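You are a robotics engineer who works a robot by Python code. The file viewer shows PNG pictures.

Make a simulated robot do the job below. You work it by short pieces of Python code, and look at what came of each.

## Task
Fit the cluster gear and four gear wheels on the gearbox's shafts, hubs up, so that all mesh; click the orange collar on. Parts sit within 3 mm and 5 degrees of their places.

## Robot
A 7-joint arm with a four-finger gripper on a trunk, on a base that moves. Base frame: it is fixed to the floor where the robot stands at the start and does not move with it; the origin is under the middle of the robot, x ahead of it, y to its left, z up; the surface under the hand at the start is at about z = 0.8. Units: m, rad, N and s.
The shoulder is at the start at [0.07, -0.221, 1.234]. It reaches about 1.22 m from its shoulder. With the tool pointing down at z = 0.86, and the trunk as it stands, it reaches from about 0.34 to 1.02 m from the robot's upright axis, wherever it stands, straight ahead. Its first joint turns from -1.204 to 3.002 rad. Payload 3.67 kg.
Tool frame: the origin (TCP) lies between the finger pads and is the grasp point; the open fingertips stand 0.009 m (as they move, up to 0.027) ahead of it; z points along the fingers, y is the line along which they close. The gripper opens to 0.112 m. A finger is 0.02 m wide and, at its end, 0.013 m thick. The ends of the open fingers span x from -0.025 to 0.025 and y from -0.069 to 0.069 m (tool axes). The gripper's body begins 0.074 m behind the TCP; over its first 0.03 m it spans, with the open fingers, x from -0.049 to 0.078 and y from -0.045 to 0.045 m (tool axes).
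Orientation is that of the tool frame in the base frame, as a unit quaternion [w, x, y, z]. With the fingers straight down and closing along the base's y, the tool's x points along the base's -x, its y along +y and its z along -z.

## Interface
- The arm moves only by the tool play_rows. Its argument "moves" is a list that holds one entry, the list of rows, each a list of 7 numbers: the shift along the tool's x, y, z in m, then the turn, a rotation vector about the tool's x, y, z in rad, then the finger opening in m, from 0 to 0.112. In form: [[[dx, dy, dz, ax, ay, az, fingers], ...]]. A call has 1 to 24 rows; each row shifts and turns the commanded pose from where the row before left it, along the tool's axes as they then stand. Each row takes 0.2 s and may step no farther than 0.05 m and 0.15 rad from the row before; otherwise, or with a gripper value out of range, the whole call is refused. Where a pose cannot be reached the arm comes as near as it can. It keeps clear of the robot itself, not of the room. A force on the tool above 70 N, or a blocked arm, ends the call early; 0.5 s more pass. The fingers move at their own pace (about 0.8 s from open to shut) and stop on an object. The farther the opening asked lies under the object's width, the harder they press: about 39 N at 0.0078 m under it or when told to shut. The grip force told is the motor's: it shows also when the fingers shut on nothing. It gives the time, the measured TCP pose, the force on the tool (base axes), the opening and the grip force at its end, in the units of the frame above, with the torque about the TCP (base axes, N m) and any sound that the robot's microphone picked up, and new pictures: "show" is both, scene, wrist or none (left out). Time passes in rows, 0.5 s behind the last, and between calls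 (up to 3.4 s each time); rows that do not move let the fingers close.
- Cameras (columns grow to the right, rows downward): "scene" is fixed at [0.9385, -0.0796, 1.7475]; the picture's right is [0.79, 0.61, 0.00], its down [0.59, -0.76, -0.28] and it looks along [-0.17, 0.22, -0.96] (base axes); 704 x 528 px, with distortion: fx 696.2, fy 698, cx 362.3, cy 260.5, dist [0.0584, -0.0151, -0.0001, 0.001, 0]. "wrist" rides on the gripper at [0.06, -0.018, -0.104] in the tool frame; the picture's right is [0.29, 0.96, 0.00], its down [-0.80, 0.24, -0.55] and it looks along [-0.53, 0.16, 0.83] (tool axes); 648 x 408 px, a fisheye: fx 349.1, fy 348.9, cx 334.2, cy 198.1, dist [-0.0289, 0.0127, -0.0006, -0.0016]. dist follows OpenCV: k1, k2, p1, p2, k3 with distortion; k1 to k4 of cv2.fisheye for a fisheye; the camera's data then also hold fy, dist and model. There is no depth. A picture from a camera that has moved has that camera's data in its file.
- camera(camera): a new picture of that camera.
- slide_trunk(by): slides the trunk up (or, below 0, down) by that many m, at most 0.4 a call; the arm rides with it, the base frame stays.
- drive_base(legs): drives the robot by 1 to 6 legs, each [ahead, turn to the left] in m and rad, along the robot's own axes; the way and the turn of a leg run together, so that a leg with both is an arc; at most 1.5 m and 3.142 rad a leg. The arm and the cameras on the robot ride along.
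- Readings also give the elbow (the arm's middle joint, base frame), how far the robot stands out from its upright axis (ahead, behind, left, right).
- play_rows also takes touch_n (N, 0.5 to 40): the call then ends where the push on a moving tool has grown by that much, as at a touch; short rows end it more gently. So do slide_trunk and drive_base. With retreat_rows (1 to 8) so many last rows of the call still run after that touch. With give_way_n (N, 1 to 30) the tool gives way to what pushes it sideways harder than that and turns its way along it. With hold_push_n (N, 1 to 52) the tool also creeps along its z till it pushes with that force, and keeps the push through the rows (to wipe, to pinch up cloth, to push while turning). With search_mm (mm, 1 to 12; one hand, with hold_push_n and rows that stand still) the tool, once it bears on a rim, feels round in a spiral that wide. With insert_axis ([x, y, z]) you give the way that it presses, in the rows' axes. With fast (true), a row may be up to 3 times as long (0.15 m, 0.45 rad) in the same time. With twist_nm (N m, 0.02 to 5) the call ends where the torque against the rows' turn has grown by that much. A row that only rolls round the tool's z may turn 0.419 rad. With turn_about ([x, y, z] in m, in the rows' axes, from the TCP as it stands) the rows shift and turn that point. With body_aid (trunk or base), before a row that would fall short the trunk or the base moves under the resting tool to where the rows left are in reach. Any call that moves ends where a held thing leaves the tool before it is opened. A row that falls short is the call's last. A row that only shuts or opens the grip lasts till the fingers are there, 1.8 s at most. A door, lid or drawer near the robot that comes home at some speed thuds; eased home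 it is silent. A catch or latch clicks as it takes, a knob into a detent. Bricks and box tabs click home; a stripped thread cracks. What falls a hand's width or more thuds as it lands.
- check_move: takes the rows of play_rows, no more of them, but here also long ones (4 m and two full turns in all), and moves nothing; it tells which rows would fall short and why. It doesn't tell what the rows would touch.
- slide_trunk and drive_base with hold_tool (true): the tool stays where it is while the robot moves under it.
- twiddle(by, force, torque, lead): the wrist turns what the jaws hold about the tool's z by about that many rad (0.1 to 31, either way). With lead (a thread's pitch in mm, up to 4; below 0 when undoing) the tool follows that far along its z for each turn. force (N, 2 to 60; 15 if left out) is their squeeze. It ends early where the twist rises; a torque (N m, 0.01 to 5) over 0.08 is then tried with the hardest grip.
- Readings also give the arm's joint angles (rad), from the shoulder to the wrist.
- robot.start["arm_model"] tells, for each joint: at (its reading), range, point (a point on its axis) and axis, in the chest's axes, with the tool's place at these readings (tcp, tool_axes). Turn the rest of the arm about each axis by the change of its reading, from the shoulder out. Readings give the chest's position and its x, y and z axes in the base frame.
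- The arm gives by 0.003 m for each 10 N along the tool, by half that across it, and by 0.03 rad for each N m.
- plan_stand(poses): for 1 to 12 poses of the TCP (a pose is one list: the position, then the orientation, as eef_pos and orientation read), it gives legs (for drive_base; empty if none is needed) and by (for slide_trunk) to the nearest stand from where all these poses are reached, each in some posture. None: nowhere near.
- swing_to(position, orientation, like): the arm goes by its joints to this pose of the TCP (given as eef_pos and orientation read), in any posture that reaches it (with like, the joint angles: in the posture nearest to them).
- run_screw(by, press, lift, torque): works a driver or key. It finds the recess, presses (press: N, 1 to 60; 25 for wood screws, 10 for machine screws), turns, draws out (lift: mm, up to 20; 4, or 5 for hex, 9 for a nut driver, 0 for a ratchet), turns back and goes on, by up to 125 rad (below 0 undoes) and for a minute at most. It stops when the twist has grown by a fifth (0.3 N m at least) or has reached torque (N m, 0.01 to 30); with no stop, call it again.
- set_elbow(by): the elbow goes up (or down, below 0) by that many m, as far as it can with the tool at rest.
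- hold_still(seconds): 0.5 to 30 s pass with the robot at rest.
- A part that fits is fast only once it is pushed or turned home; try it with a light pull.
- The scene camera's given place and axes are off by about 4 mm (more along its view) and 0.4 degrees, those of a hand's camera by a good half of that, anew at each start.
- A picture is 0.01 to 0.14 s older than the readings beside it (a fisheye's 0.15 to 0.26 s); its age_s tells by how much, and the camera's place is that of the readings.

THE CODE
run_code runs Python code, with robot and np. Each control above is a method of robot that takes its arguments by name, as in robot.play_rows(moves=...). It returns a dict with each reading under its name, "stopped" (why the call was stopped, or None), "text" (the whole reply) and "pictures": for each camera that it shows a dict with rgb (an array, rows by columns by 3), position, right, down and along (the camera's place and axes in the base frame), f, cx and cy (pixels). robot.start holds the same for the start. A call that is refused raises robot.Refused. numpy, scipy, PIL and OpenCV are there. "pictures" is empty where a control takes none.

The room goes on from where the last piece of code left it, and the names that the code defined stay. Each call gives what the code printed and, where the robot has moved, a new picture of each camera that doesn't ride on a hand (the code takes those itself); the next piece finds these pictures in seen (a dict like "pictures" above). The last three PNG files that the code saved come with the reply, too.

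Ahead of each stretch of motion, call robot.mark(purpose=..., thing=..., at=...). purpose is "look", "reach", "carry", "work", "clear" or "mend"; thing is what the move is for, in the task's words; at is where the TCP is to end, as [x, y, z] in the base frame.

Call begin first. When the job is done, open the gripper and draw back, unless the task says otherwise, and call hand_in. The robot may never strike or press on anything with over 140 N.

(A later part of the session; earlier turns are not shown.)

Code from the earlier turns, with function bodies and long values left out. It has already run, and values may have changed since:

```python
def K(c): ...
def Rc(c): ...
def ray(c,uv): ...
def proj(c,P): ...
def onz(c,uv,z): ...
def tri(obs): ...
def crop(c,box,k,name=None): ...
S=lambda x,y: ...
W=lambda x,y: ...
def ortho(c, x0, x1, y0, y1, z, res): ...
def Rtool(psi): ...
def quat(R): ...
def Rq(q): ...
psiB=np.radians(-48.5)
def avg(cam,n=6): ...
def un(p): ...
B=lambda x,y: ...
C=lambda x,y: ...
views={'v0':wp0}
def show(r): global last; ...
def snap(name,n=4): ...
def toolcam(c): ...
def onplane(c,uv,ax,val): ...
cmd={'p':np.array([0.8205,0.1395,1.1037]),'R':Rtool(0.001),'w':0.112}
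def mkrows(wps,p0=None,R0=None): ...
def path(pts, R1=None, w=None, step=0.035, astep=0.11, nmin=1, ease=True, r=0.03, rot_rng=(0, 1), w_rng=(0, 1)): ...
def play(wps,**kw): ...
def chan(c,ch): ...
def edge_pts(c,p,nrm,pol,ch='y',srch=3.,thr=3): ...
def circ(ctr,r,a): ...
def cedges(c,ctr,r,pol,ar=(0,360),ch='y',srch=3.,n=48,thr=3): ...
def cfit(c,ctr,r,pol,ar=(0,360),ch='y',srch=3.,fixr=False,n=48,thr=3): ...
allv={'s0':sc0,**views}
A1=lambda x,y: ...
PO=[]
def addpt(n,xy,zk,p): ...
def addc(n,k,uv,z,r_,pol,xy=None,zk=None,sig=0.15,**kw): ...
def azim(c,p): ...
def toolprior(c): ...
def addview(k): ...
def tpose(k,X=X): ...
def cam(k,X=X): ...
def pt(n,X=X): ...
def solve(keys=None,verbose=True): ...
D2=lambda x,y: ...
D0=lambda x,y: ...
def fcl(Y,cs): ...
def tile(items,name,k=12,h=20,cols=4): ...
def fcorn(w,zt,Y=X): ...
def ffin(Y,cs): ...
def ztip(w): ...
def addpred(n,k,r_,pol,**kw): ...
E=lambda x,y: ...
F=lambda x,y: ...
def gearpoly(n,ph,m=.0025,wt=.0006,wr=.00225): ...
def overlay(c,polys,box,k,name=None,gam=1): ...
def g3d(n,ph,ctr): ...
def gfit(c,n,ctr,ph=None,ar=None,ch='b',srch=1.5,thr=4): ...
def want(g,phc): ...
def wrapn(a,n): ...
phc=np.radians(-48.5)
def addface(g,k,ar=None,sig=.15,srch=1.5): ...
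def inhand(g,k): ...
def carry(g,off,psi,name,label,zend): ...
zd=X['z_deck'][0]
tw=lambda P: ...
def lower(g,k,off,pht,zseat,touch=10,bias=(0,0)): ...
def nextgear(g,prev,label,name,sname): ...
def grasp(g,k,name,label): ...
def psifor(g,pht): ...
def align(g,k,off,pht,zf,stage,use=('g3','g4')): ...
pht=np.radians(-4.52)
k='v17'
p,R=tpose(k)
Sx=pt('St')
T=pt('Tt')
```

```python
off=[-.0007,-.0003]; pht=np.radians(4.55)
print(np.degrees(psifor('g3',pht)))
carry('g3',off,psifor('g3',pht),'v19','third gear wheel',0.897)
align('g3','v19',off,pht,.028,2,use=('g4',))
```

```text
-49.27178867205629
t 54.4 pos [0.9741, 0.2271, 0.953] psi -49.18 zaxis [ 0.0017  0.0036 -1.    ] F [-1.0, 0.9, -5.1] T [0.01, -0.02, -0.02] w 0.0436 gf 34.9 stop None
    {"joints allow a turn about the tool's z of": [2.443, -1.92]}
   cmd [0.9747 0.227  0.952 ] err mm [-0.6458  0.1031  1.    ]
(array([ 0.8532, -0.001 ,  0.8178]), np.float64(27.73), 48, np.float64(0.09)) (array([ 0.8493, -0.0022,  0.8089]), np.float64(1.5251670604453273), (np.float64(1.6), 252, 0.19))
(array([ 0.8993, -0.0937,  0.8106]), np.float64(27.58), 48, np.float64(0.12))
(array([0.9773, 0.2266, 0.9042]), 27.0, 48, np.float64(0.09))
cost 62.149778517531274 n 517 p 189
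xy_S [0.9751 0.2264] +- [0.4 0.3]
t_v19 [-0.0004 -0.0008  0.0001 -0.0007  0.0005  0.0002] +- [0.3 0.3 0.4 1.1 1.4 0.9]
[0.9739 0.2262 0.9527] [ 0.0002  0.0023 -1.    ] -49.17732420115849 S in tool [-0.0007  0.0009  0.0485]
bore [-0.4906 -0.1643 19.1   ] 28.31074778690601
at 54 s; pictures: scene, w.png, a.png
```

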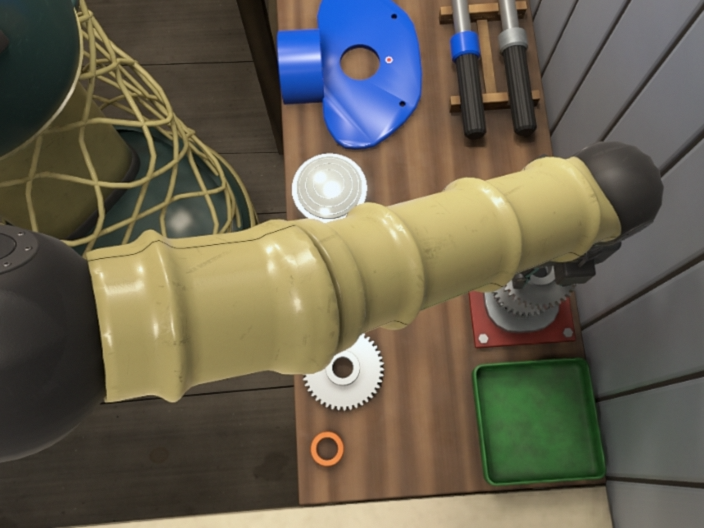

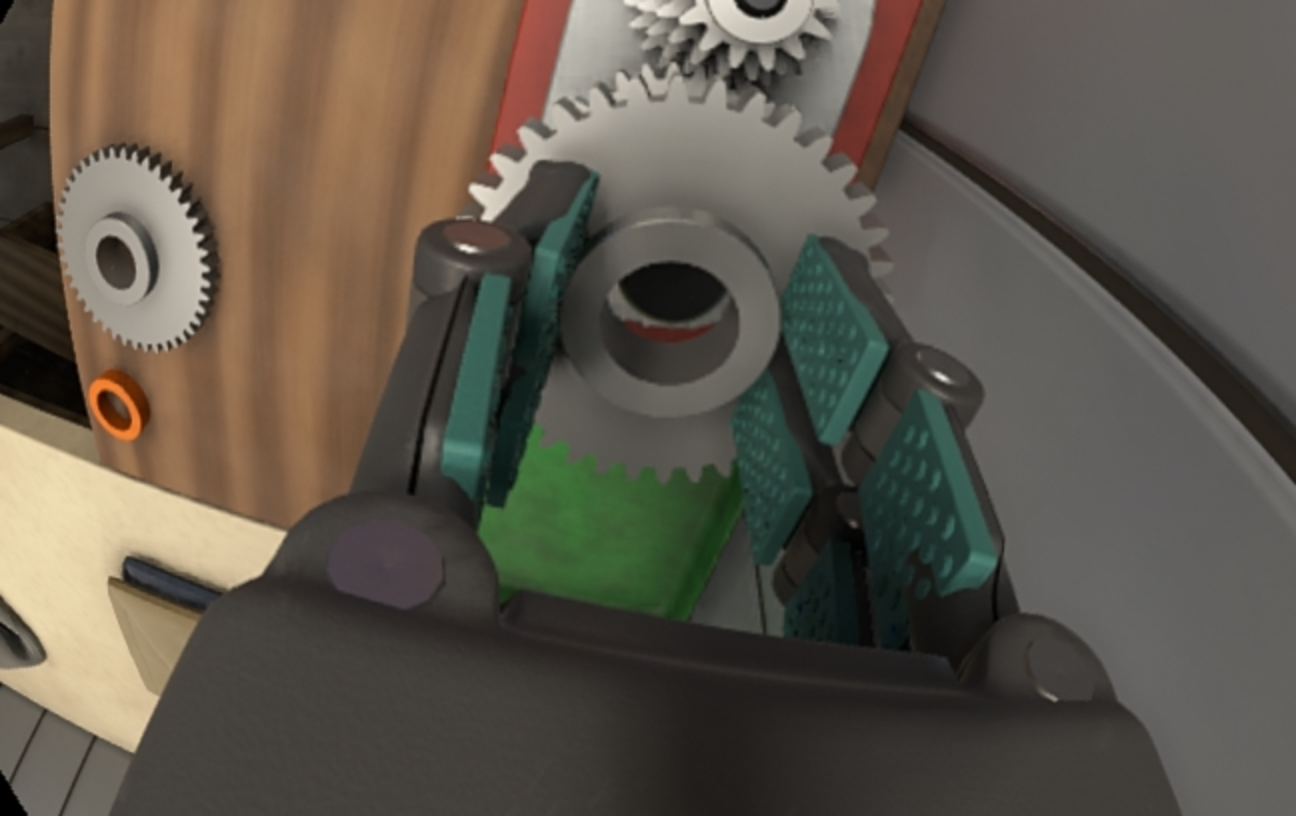

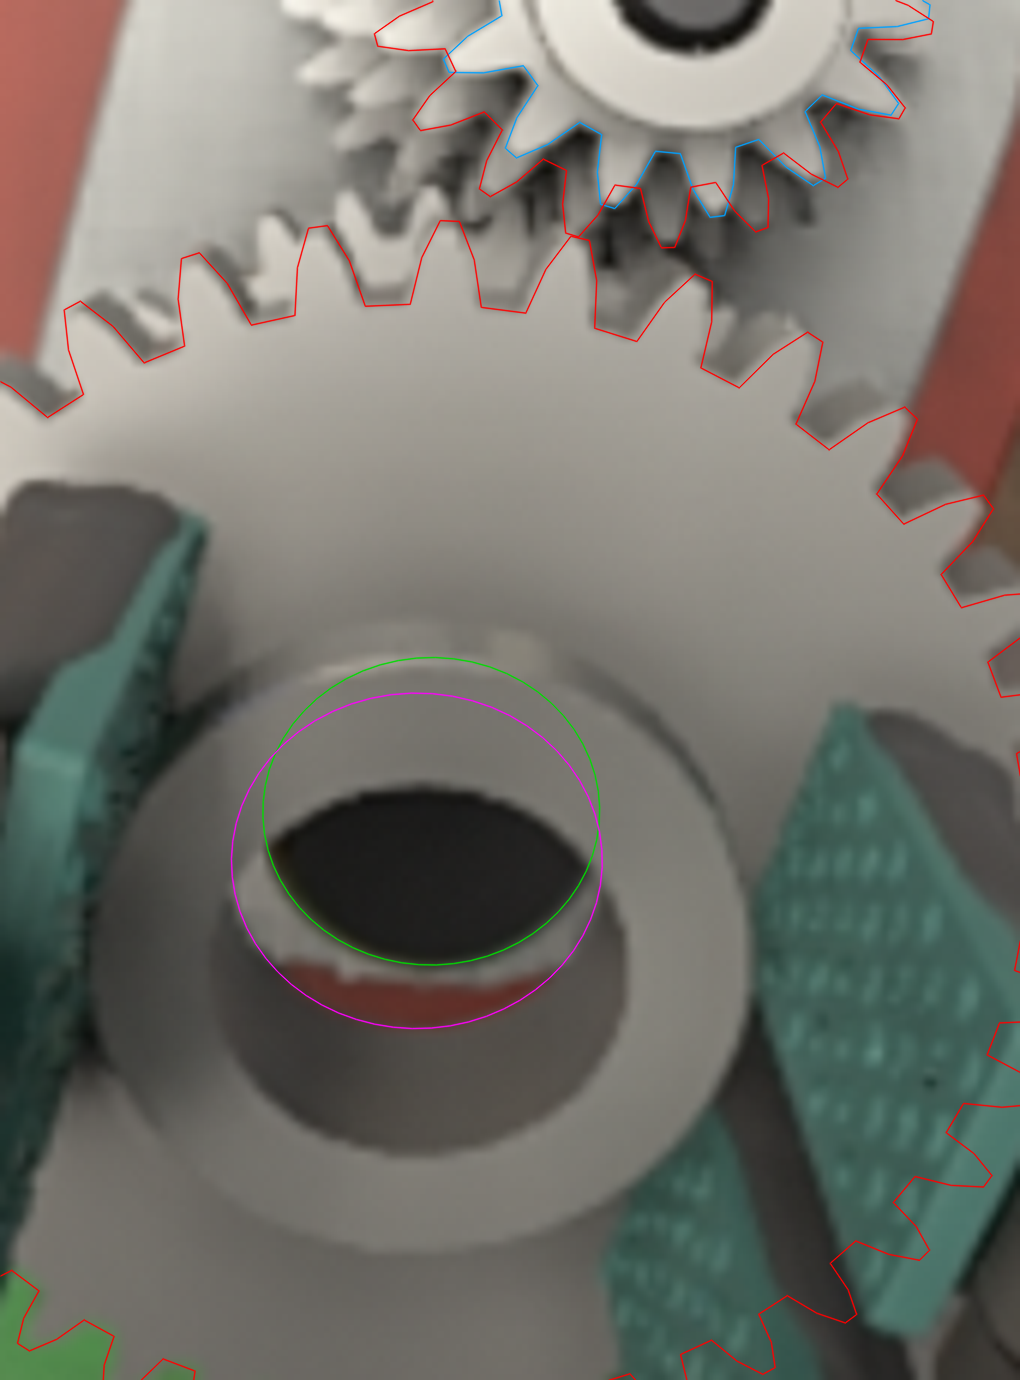

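```python
r=lower('g3','v19',[-.0005,-.00015],pht,0.8594+2*0.0188,bias=(-.0002,-.0002))
c=snap('v20'); addview('v20')
```

```text
yaw corr -0.04567690844513817
shift [0.7807 0.369 ]
t 58.2 pos [0.9751, 0.2263, 0.8971] psi -49.18 zaxis [ 0.0017  0.0036 -1.    ] F [-0.8, 0.2, -4.8] T [0.01, 0.02, -0.02] w 0.0436 gf 34.6 stop stopped in row 15: the force on the tool changed by as much as was asked; the commanded pose now lies on the row's line, as far along as the tool got
    {"joints allow a turn about the tool's z of": [2.443, -1.92], 'stopped in row 15': "the force on the tool changed by as much as was asked; the commanded pose now lies on the row's line, as far along as the tool got"}
   cmd [0.9747 0.2266 0.8925] err mm [ 0.4438 -0.2664  4.6   ]
at 58 s; pictures: scene, w.png
```

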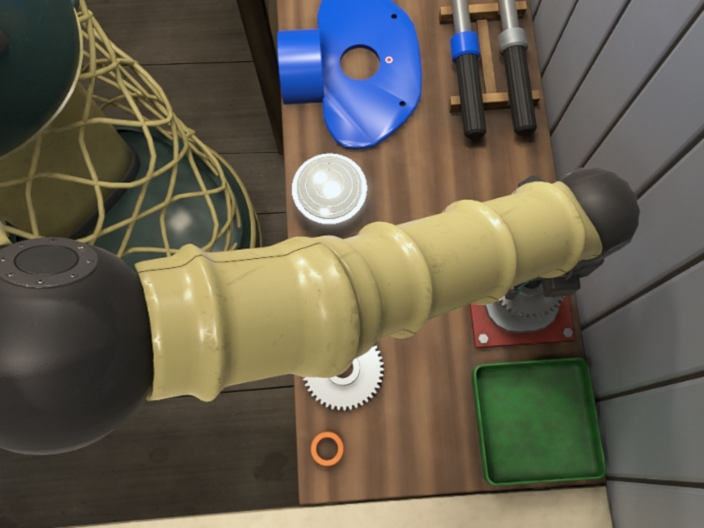

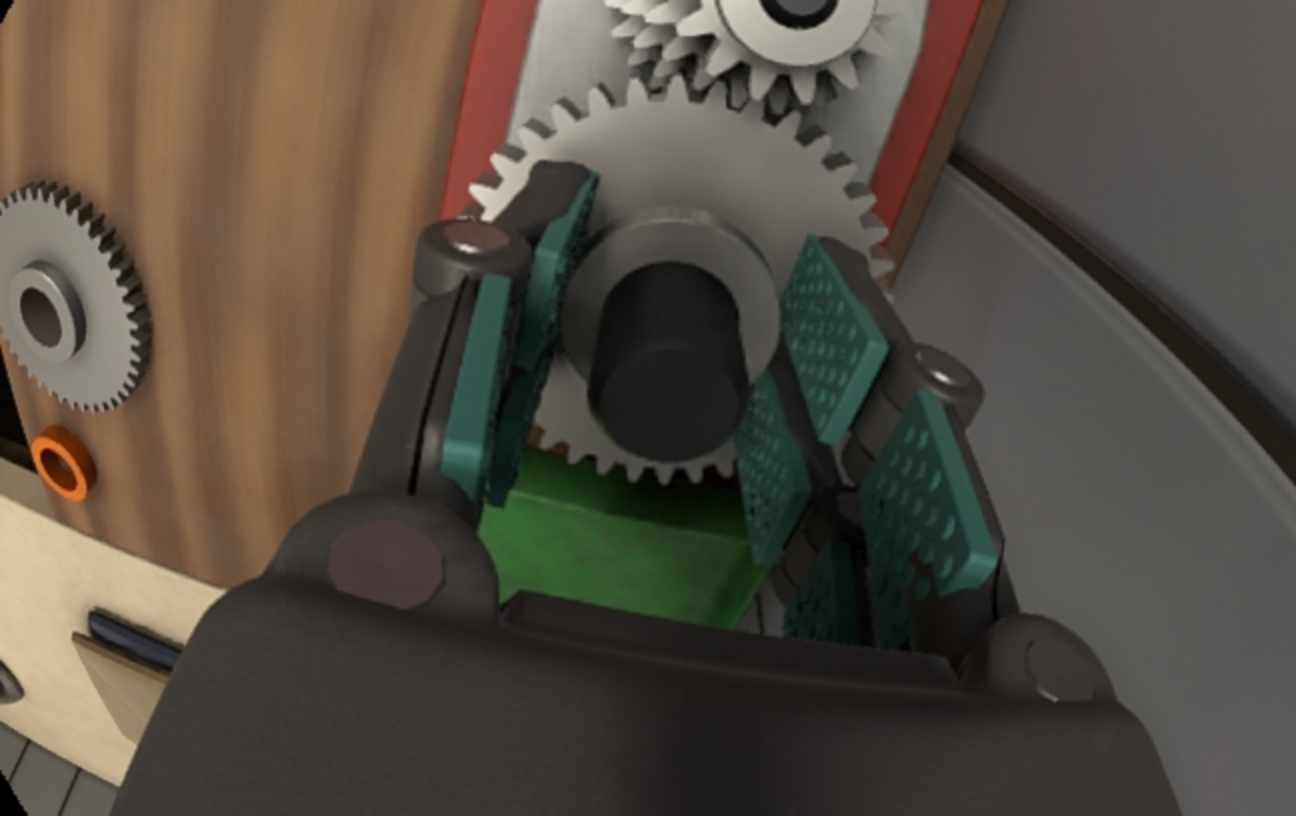

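```python
nextgear('g4','third gear wheel','largest gear wheel','v21','s6')
k='v21'
print(addpred('g4',k,.014,1,srch=6),addface('g4',k))
solve(verbose=['t_'+k,'xy_g4','z_face']); p,R=tpose(k); print(p,R[:,2],pt('g4f')-p)
Sx=pt('St'); T=pt('Tt')
overlay(cam('s6'),[g3d(14,phc,[T[0],T[1],zd+.0662]),g3d(38,want('g3',phc),[Sx[0],Sx[1],zd+.0098+2*.0188])],(480,200,570,330),9,'a.png');
```

```text
dpsi -3.4021047655681116
t 58.8 pos [0.9758, 0.2283, 0.8965] psi -49.18 zaxis [ 0.0017  0.0036 -1.    ] F [-0.7, 0.1, -0.2] T [-0.02, 0.01, 0.0] w 0.0584 gf 0.1 stop None
    {'mean force': [-0.02, -0.07, -1.45], "joints allow a turn about the tool's z of": [2.443, -1.92]}
   cmd [0.9747 0.2266 0.8971] err mm [ 1.1438  1.7336 -0.6   ]
t 62.2 pos [0.849, -0.0025, 0.8501] psi -45.18 zaxis [ 0.0023  0.0055 -1.    ] F [0.4, 0.6, 0.7] T [0.0, 0.02, 0.03] w 0.0584 gf 0.0 stop None
    {"joints allow a turn about the tool's z of": [4.712, -1.92]}
   cmd [ 0.8488 -0.0037  0.852 ] err mm [ 0.1942  1.1749 -1.9   ]
(array([ 0.8479, -0.0022,  0.8177]), np.float64(26.75), 48, np.float64(0.08)) (array([ 0.8464, -0.0019,  0.8088]), np.float64(1.5650964441806927), (np.float64(0.6), 144, 0.35))
cost 73.42678944877206 n 533 p 201
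xy_g4 [ 0.8486 -0.0035] +- [0.3 0.3]
z_face [0.8087] +- [0.7]
t_v21 [ 0.0019 -0.0014  0.0008 -0.0002 -0.0002  0.    ] +- [0.3 0.3 0.6 1.5 1.5 1.5]
[ 0.8506 -0.0038  0.8511] [ 0.0032  0.0049 -1.    ] [-0.002   0.0003 -0.0423]
at 62 s; pictures: scene, w.png, a.png
```

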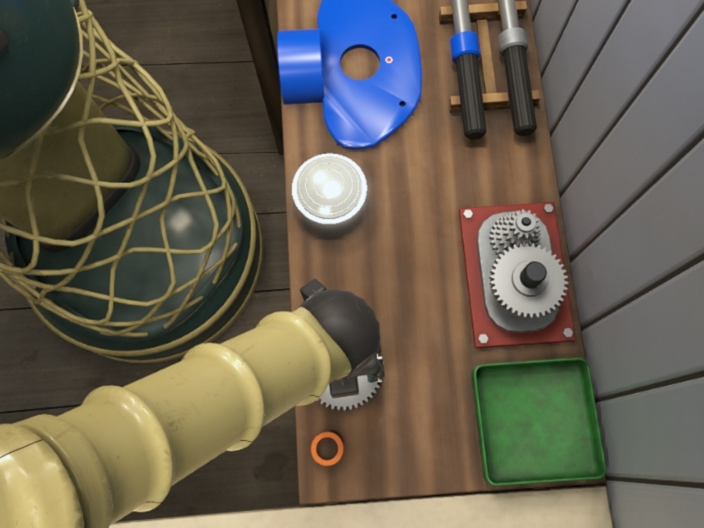

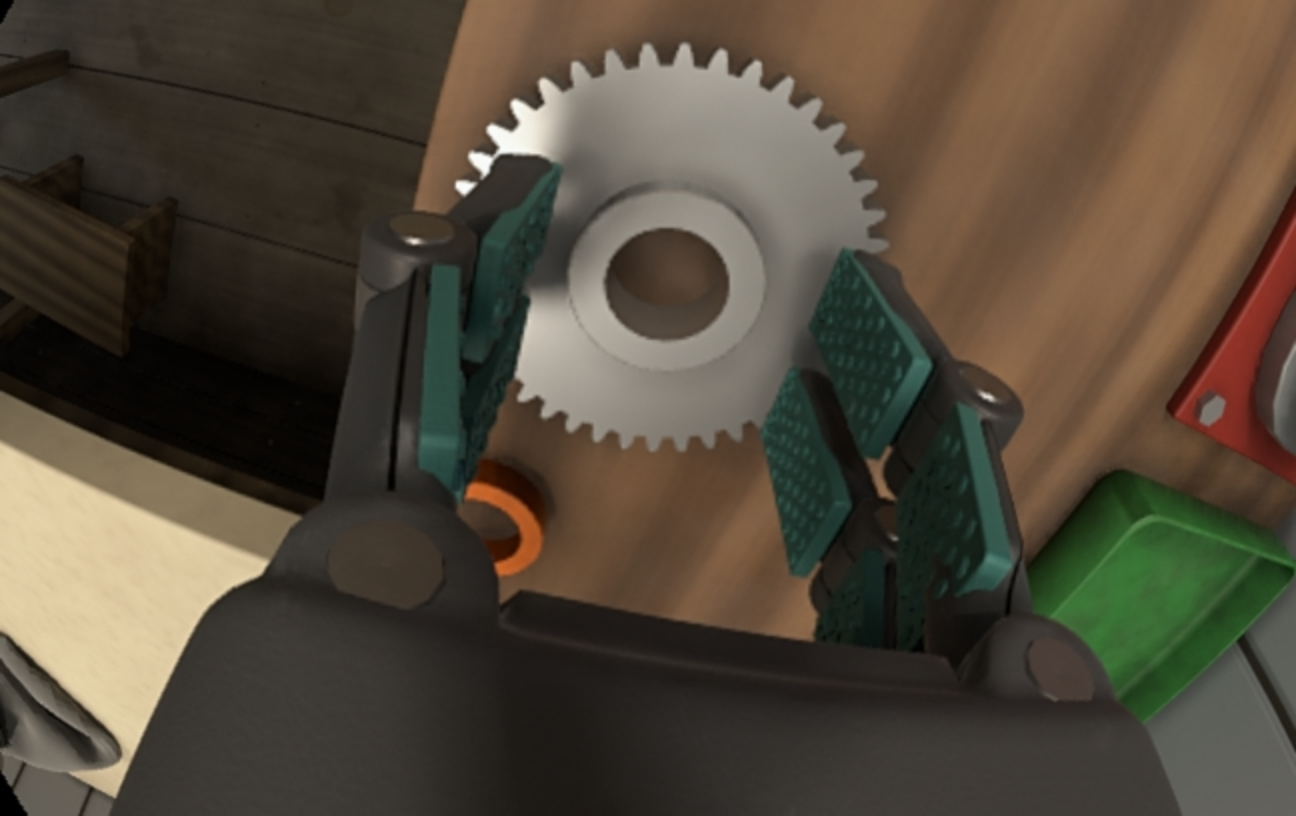

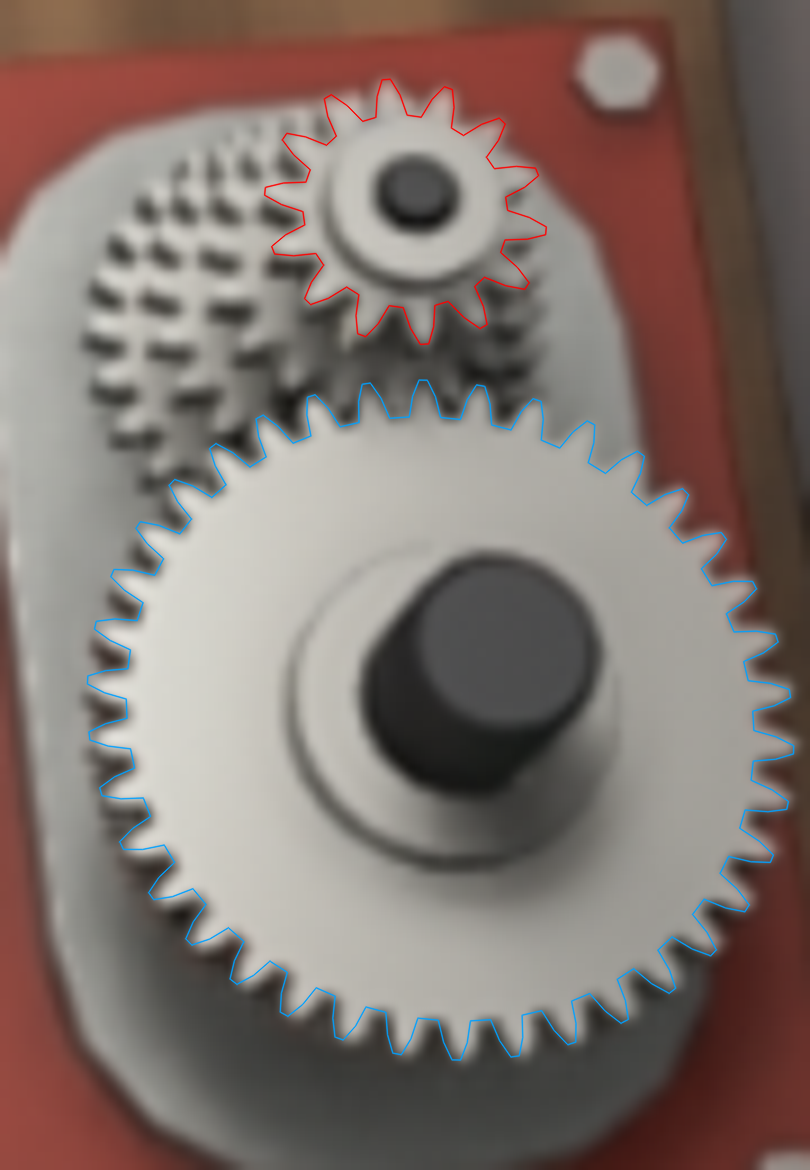

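```python
k='v21'; old=views[k]; c=snap(k); addview(k); print(old['position'],c['position'],old['age_s'],c['age_s'])
print(addpred('g4',k,.014,1,srch=6),addface('g4',k),addpred('b2',k,.006,-1,srch=3,sig=.6))
solve(verbose=['t_'+k,'xy_g4','z_face']); p,R=tpose(k); print(p,R[:,2],pt('g4f')-p)
```

```text
[0.7929 0.0273 0.954 ] [0.7929 0.0273 0.954 ] 0.201 0.201
(array([ 0.8479, -0.0022,  0.8176]), np.float64(26.78), 48, np.float64(0.08)) (array([ 0.8464, -0.0019,  0.8087]), np.float64(1.539312979821294), (np.float64(0.61), 145, 0.37)) (array([0.9573, 0.165 , 0.8113]), np.float64(72.98), 13, np.float64(0.92))
cost 291.7166395186729 n 535 p 201
xy_g4 [ 0.8487 -0.0035] +- [0.3 0.3]
z_face [0.8088] +- [0.7]
t_v21 [ 0.0023 -0.0017 -0.     -0.0001 -0.0003 -0.0082] +- [0.3 0.3 0.5 1.5 1.5 5.6]
[ 0.851  -0.004   0.8502] [ 0.0033  0.0049 -1.    ] [-0.0024  0.0005 -0.0414]
at 62 s; pictures: w.png
```

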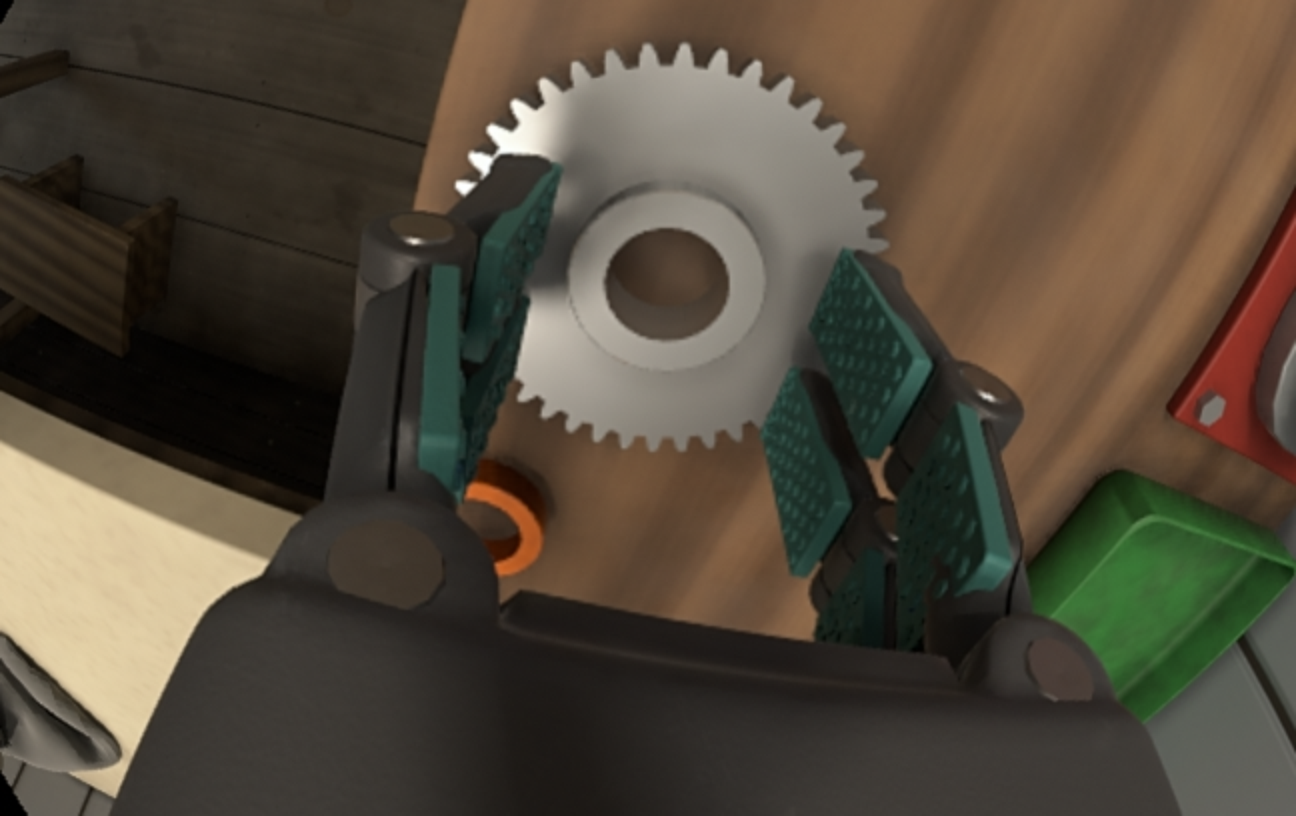

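```python
PO[:]=[o for o in PO if o[1]!='v21']
r=robot.hold_still(seconds=0.5); show(r)
k='v21'; c=snap(k); addview(k); solve(verbose=[])
print(addpred('g4',k,.014,1,srch=6),addface('g4',k))
solve(verbose=['t_'+k,'xy_g4','z_face']); p,R=tpose(k); print(p,R[:,2],pt('g4f')-p)
print(proj(cam(k),pt('b2'))*2+.5)
```

```text
t 62.7 pos [0.8487, -0.0025, 0.8506] psi -45.28 zaxis [ 0.0049  0.0066 -1.    ] F [0.9, 0.7, -0.7] T [0.0, 0.01, 0.02] w 0.0584 gf 0.1 stop None
    {'mean force': [-0.14, -0.15, 0.11]}
cost 62.149778517937705 n 529 p 201
(array([ 0.85  , -0.0042,  0.8177]), np.float64(27.98), 48, np.float64(0.09)) (array([ 0.8483, -0.0039,  0.8088]), np.float64(1.5253846817327386), (np.float64(1.55), 180, 0.21))
cost 62.55825765111025 n 533 p 201
xy_g4 [ 0.8487 -0.0037] +- [0.3 0.3]
z_face [0.8088] +- [0.7]
t_v21 [ 0.0003  0.0001  0.0001  0.0001 -0.0001  0.    ] +- [0.3 0.2 0.5 1.5 1.5 1.5]
[ 0.8488 -0.0022  0.8509] [ 0.0051  0.006  -1.    ] [-0.0001 -0.0015 -0.0421]
[[1217.6562  419.0774]]
at 63 s; pictures: scene, w.png
```

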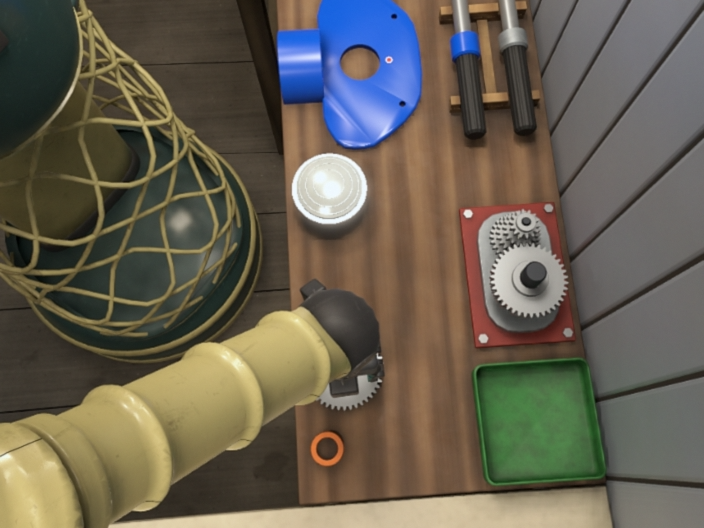

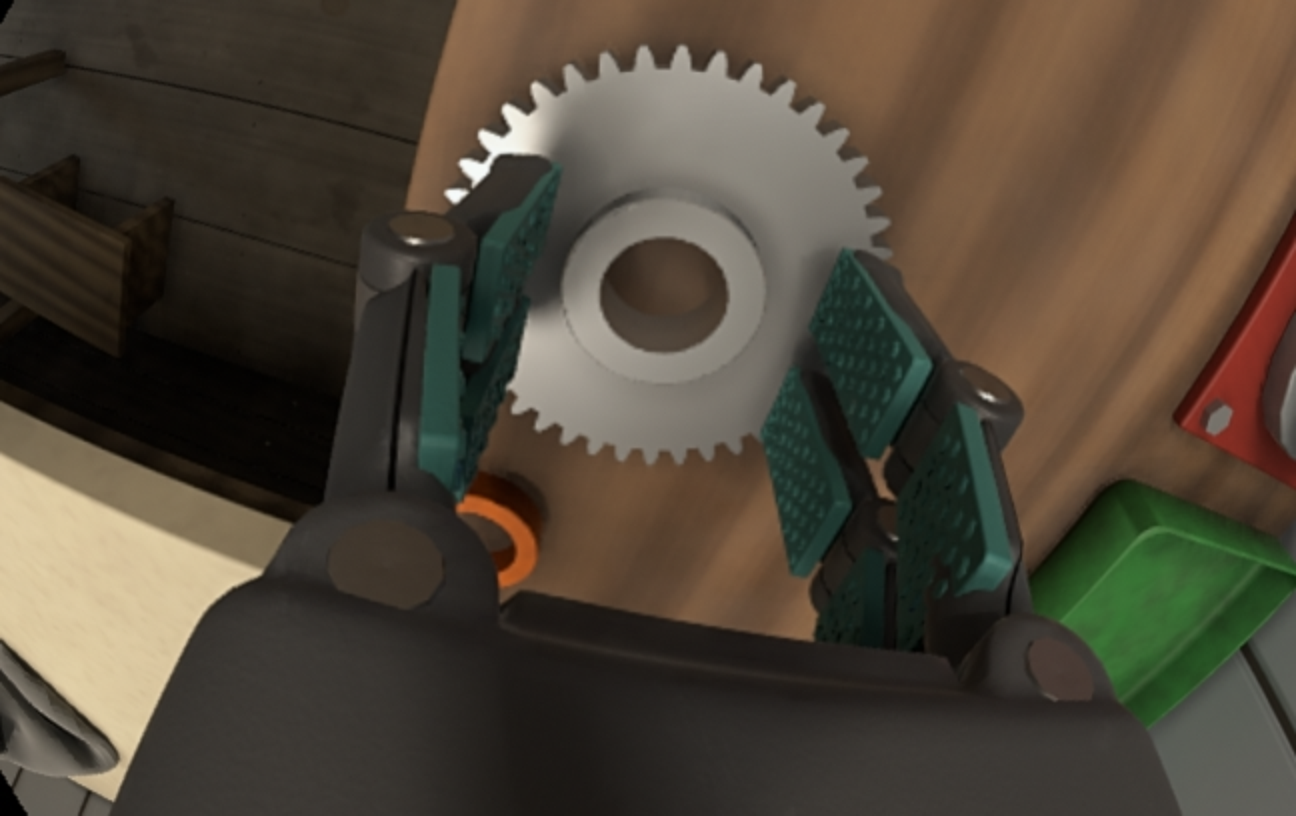

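```python
grasp('g4','v21','v22','largest gear wheel')
```

```text
t 64.0 pos [0.8487, -0.0035, 0.8369] psi -45.28 zaxis [ 0.0034  0.0029 -1.    ] F [-1.7, 0.2, 3.1] T [-0.05, 0.03, -0.02] w 0.0433 gf 34.0 stop None
    {'mean force': [-0.02, -0.33, 1.5], "joints allow a turn about the tool's z of": [4.712, -1.92]}
   cmd [ 0.8487 -0.0037  0.836 ] err mm [-0.0464  0.2342  0.9416]
0.0265 [ 0.6187 -0.2584 17.6   ] 28.01 [ 0.6617 -0.1949 26.5   ] -4.101693280300528 (np.float64(1.21), 54, 0.09)
0.0275 [ 0.12   -0.1036 18.6   ] 28.24 [ 0.1916 -0.0564 27.5   ] -4.100109081291743 (np.float64(1.37), 54, 0.07)
0.0285 [-0.3788  0.0511 19.6   ] 28.46 [-0.298   0.0618 28.5   ] -4.071336667750384 (np.float64(1.53), 54, 0.07)
at 64 s; pictures: scene, w.png
```

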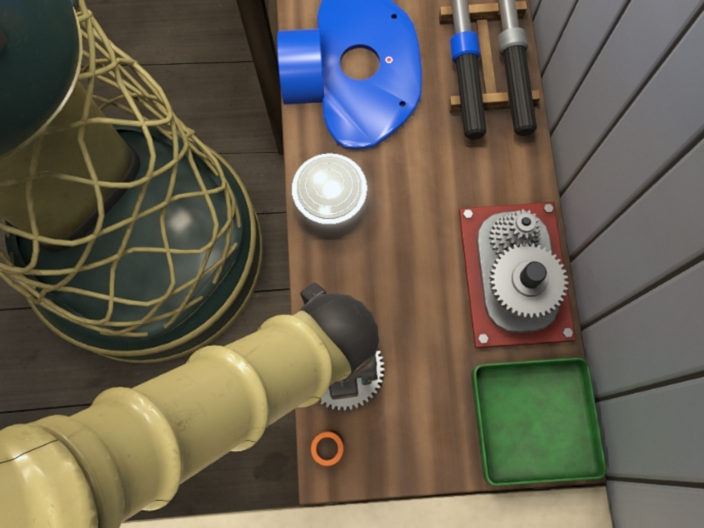

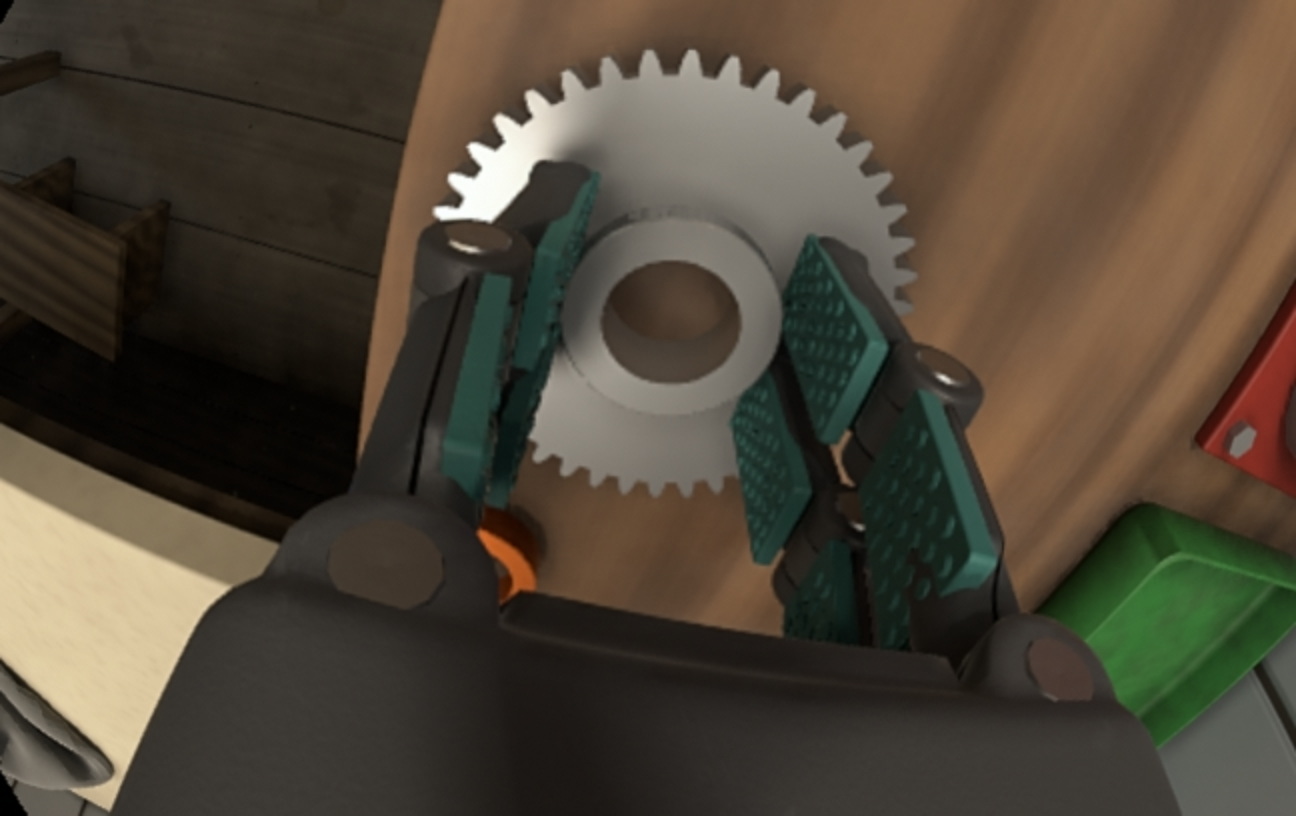

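```python
def soft(w):
    a,b=w[-2],w[-1]; return w[:-1]+[(b[0]+0.15*(a[0]-b[0]),b[1],b[2]),b]
def carry(g,off,psi,name,label,zend,zh=0.952):
    Sx=pt('St'); Rt=Rtool(psi); q=Sx-Rt@np.r_[off,0]; p=cmd['p']
    robot.mark(purpose='carry',thing=label,at=[float(q[0]),float(q[1]),zend])
    r=play(soft(path([(p[0],p[1],0.975),(q[0],q[1],0.98),(q[0],q[1],zh)],Rt,r=[0.08,0.025],step=0.027,rot_rng=(.1,.85))))
    snap(name); addview(name)
off=[-.0001,-.0001]; pht=np.radians(-4.09)
print(np.degrees(psifor('g4',pht)))
carry('g4',off,psifor('g4',pht),'v23','largest gear wheel',0.916)
align('g4','v23',off,pht,.028,3,use=())
```

```text
-48.796408836237774
t 67.7 pos [0.9746, 0.2268, 0.9516] psi -48.41 zaxis [ 0.0025  0.0055 -1.    ] F [0.7, 0.1, -6.8] T [-0.02, 0.01, 0.0] w 0.0433 gf 33.9 stop None
    {"joints allow a turn about the tool's z of": [2.443, -1.92]}
   cmd [0.9751 0.2265 0.952 ] err mm [-0.4976  0.3172 -0.4   ]
(array([ 0.8983, -0.0956,  0.8105]), np.float64(27.77), 48, np.float64(0.14))
(array([0.9769, 0.226 , 0.9041]), 27.0, 46, np.float64(0.23))
cost 62.80365496522641 n 549 p 213
xy_S [0.9751 0.2263] +- [0.4 0.3]
t_v23 [ 0.0002  0.      0.0001 -0.     -0.     -0.0003] +- [0.3 0.2 0.4 1.1 1.4 1. ]
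[0.9752 0.2273 0.952 ] [ 0.0016  0.0044 -1.    ] -48.50344122353914 S in tool [-0.0007 -0.0009  0.0479]
bore [-0.1662 -0.0791 19.1   ] 28.337920951888144
at 68 s; pictures: scene, w.png, a.png
```

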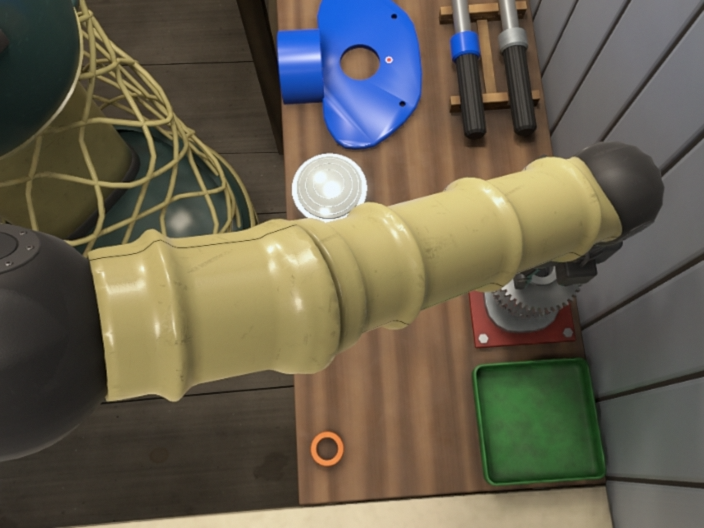

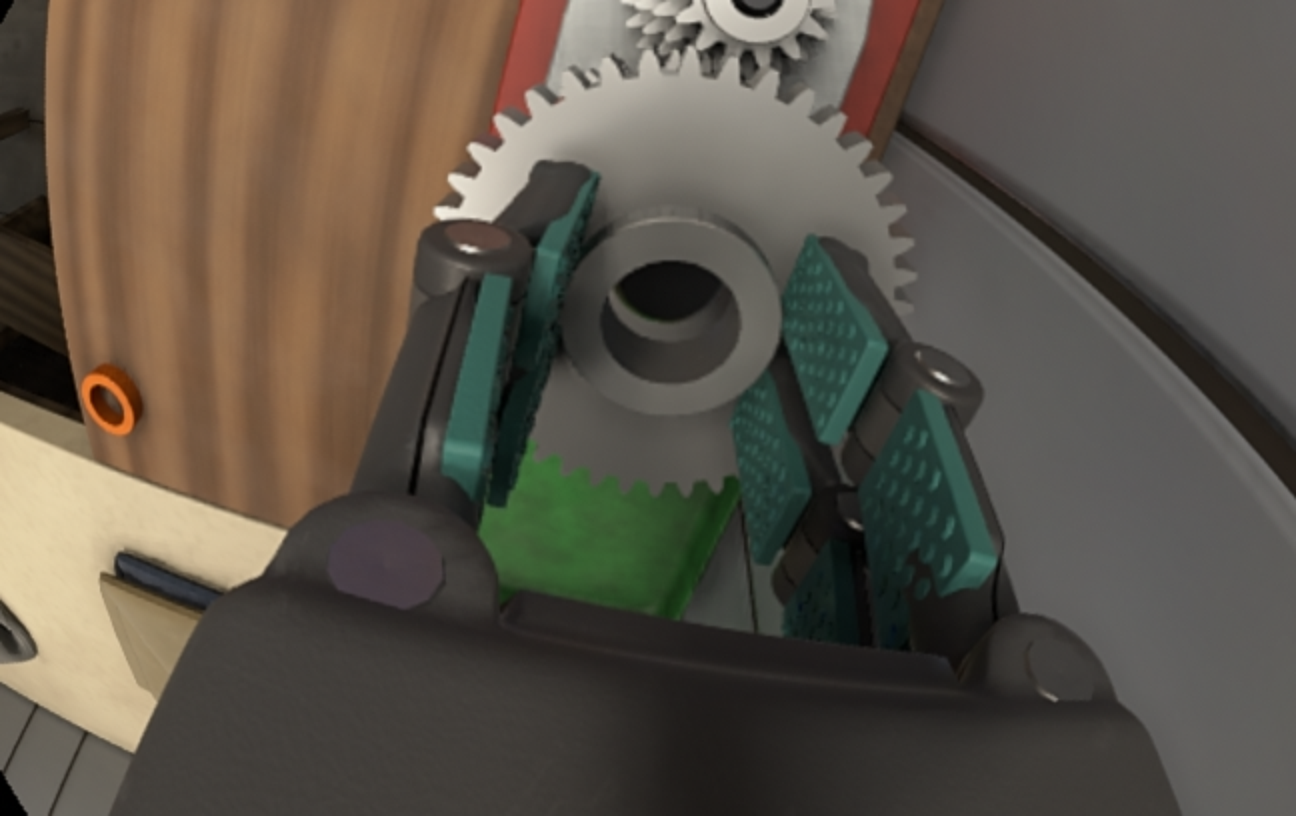

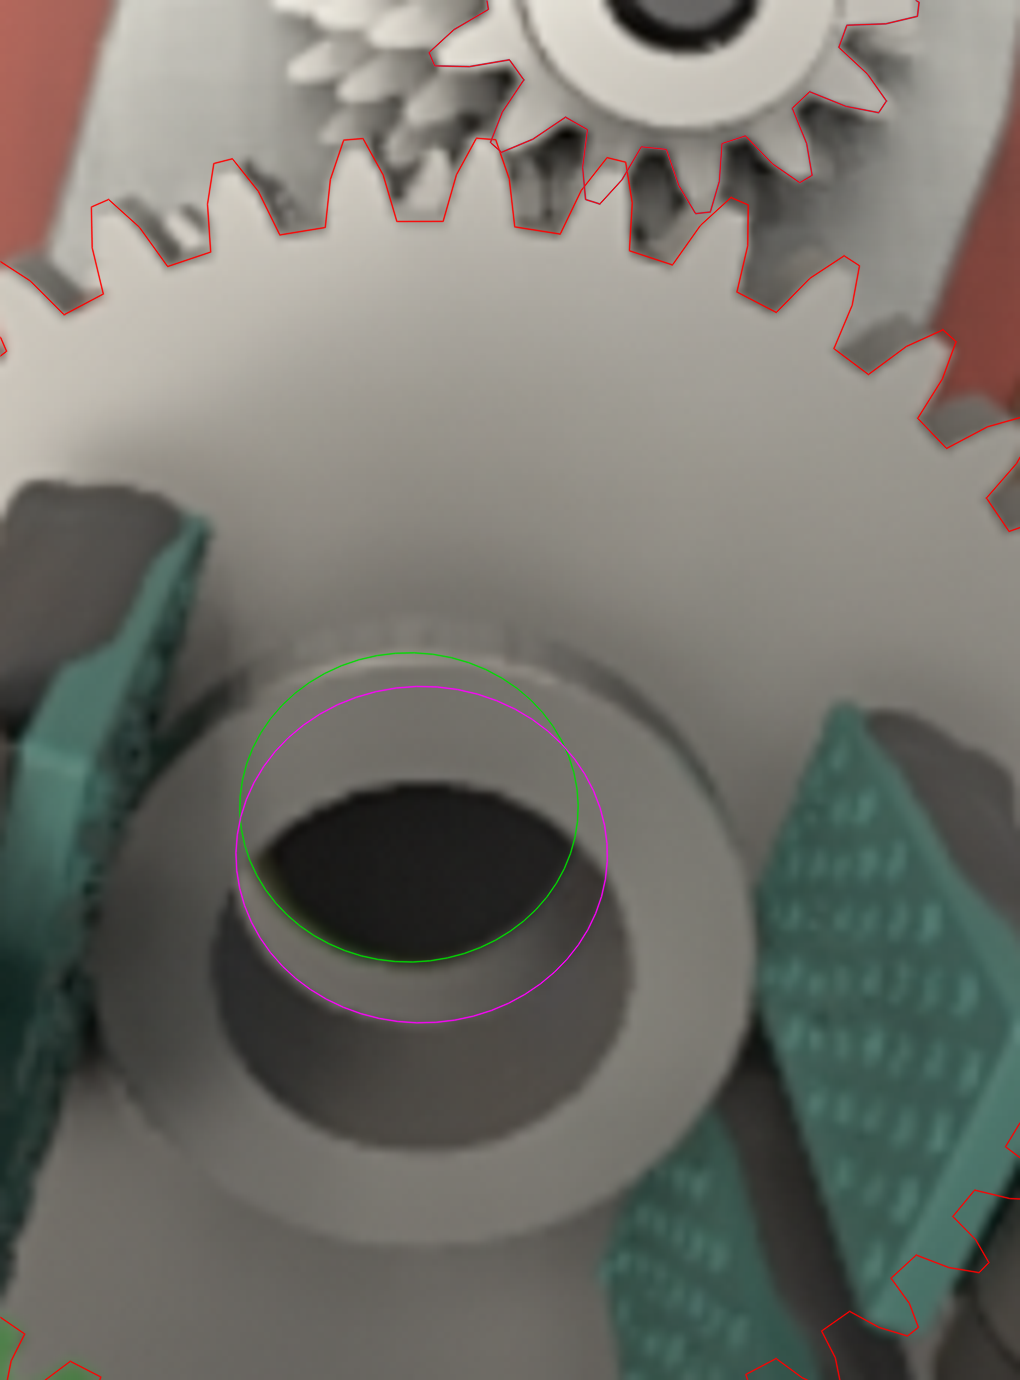

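```python
r=lower('g4','v23',[-.00015,-.0001],pht,0.8594+3*0.0188)
c=snap('v24'); addview('v24')
```

```text
yaw corr -0.3015647666455646
shift [-0.2455 -0.8906]
t 70.4 pos [0.9745, 0.2267, 0.9165] psi -48.92 zaxis [ 0.0015  0.0081 -1.    ] F [-0.1, 3.0, 1.1] T [-0.04, 0.08, -0.05] w 0.0433 gf 33.6 stop None
    {"joints allow a turn about the tool's z of": [2.443, -1.92]}
   cmd [0.975  0.2264 0.9113] err mm [-0.4773  0.3174  5.2   ]
at 70 s; pictures: scene, w.png
```

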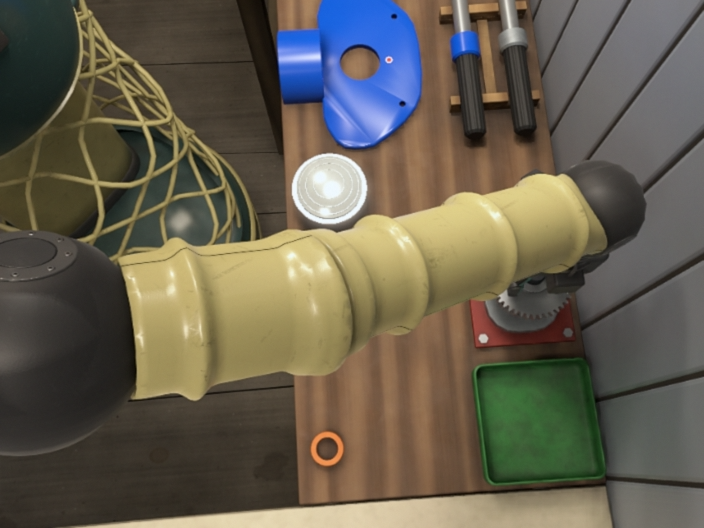

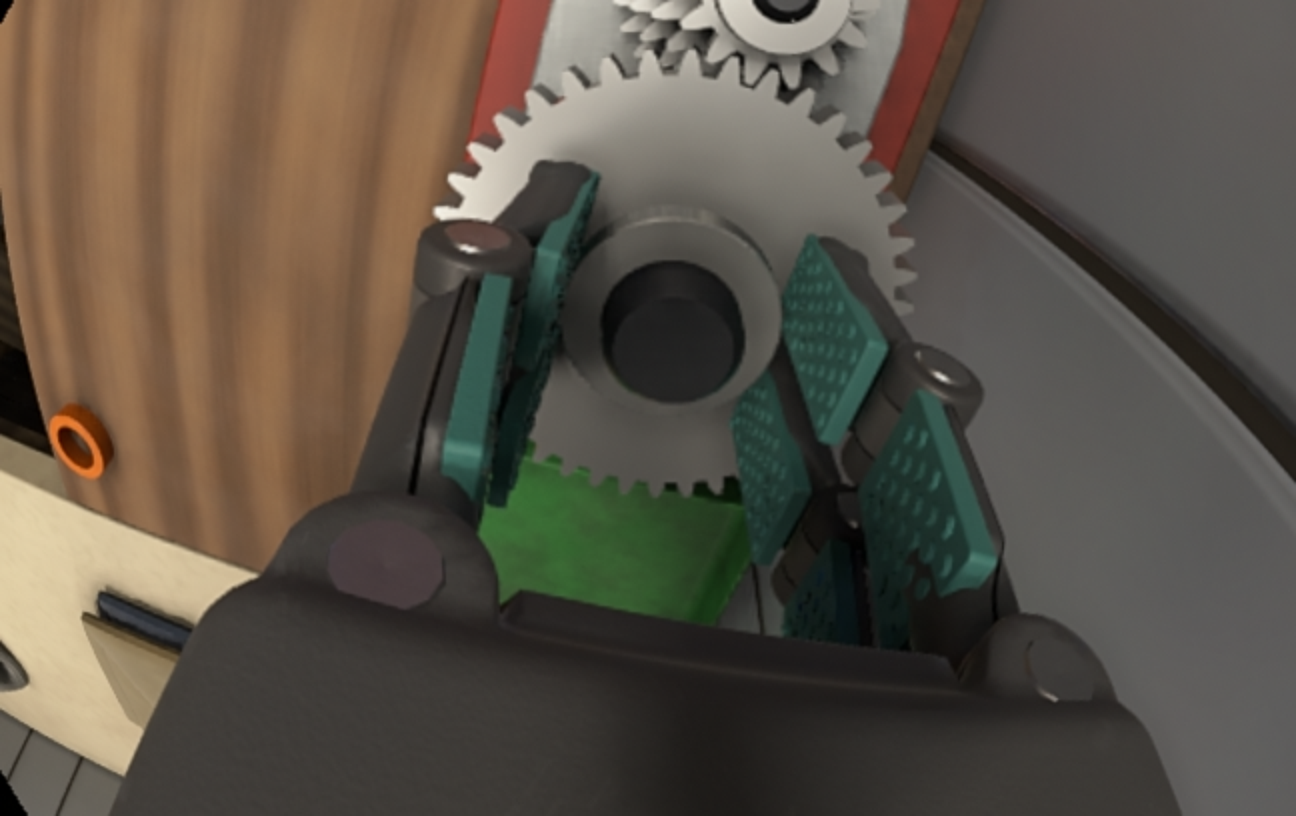

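```python
p=cmd['p']+[0,0,0.004]
robot.mark(purpose='clear',thing='largest gear wheel',at=[float(p[0]),float(p[1]),0.95])
play([(p,cmd['R'],0.056)])
q=pt('coli'); print(q)
robot.mark(purpose='reach',thing='orange collar',at=[float(q[0]),float(q[1]),0.829])
play(soft(path([(p[0],p[1],0.975),(q[0],q[1],0.925),(q[0],q[1],0.845)],Rtool(psiB),r=[0.03,0.05],step=0.03,rot_rng=(.35,.9))))
k='v25'; snap(k); addview(k); allv['s7']=avg('scene')
Sx=pt('St'); T=pt('Tt')
overlay(cam('s7'),[g3d(14,phc,[T[0],T[1],zd+.0662]),g3d(42,want('g4',phc),[Sx[0],Sx[1],zd+.0098+3*.0188])],(480,200,590,330),9,'a.png');
print(addpred('coli',k,.014,1,srch=6),addpred('colo',k,.0206,-1,srch=6))
solve(verbose=['t_'+k,'xy_col','z_col']); p,R=tpose(k); print(p,R[:,2],pt('coli')-p)
```

```text
t 71.2 pos [0.9762, 0.2248, 0.9159] psi -48.93 zaxis [ 0.0007  0.0063 -1.    ] F [0.4, 0.5, 0.1] T [-0.05, 0.02, -0.02] w 0.0559 gf 0.0 stop None
    {"joints allow a turn about the tool's z of": [2.443, -1.92]}
   cmd [0.975  0.2264 0.9153] err mm [ 1.2227 -1.5826  0.6   ]
[ 0.8953 -0.0969  0.8105]
t 74.9 pos [0.8957, -0.0983, 0.8438] psi -48.52 zaxis [-0.0028  0.0035 -1.    ] F [0.1, 0.1, 0.3] T [-0.01, 0.01, 0.0] w 0.0559 gf 0.1 stop None
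    {"joints allow a turn about the tool's z of": [4.712, -1.92]}
   cmd [ 0.8953 -0.0969  0.845 ] err mm [ 0.4171 -1.3916 -1.2   ]
(array([ 0.8969, -0.0983,  0.8105]), np.float64(27.95), 48, np.float64(0.08)) (array([ 0.8968, -0.0982,  0.8105]), np.float64(40.81), 48, np.float64(0.17))
cost 65.37509888474466 n 565 p 225
xy_col [ 0.8954 -0.0971] +- [0.3 0.3]
z_col [0.8105] +- [0.8]
t_v25 [-0.0003  0.0005 -0.0002  0.0001  0.0001  0.    ] +- [0.3 0.3 0.5 1.5 1.5 1.5]
[ 0.8948 -0.0979  0.8436] [-0.0031  0.0029 -1.    ] [ 0.0006  0.0008 -0.033 ]
at 75 s; pictures: scene, w.png, a.png
```

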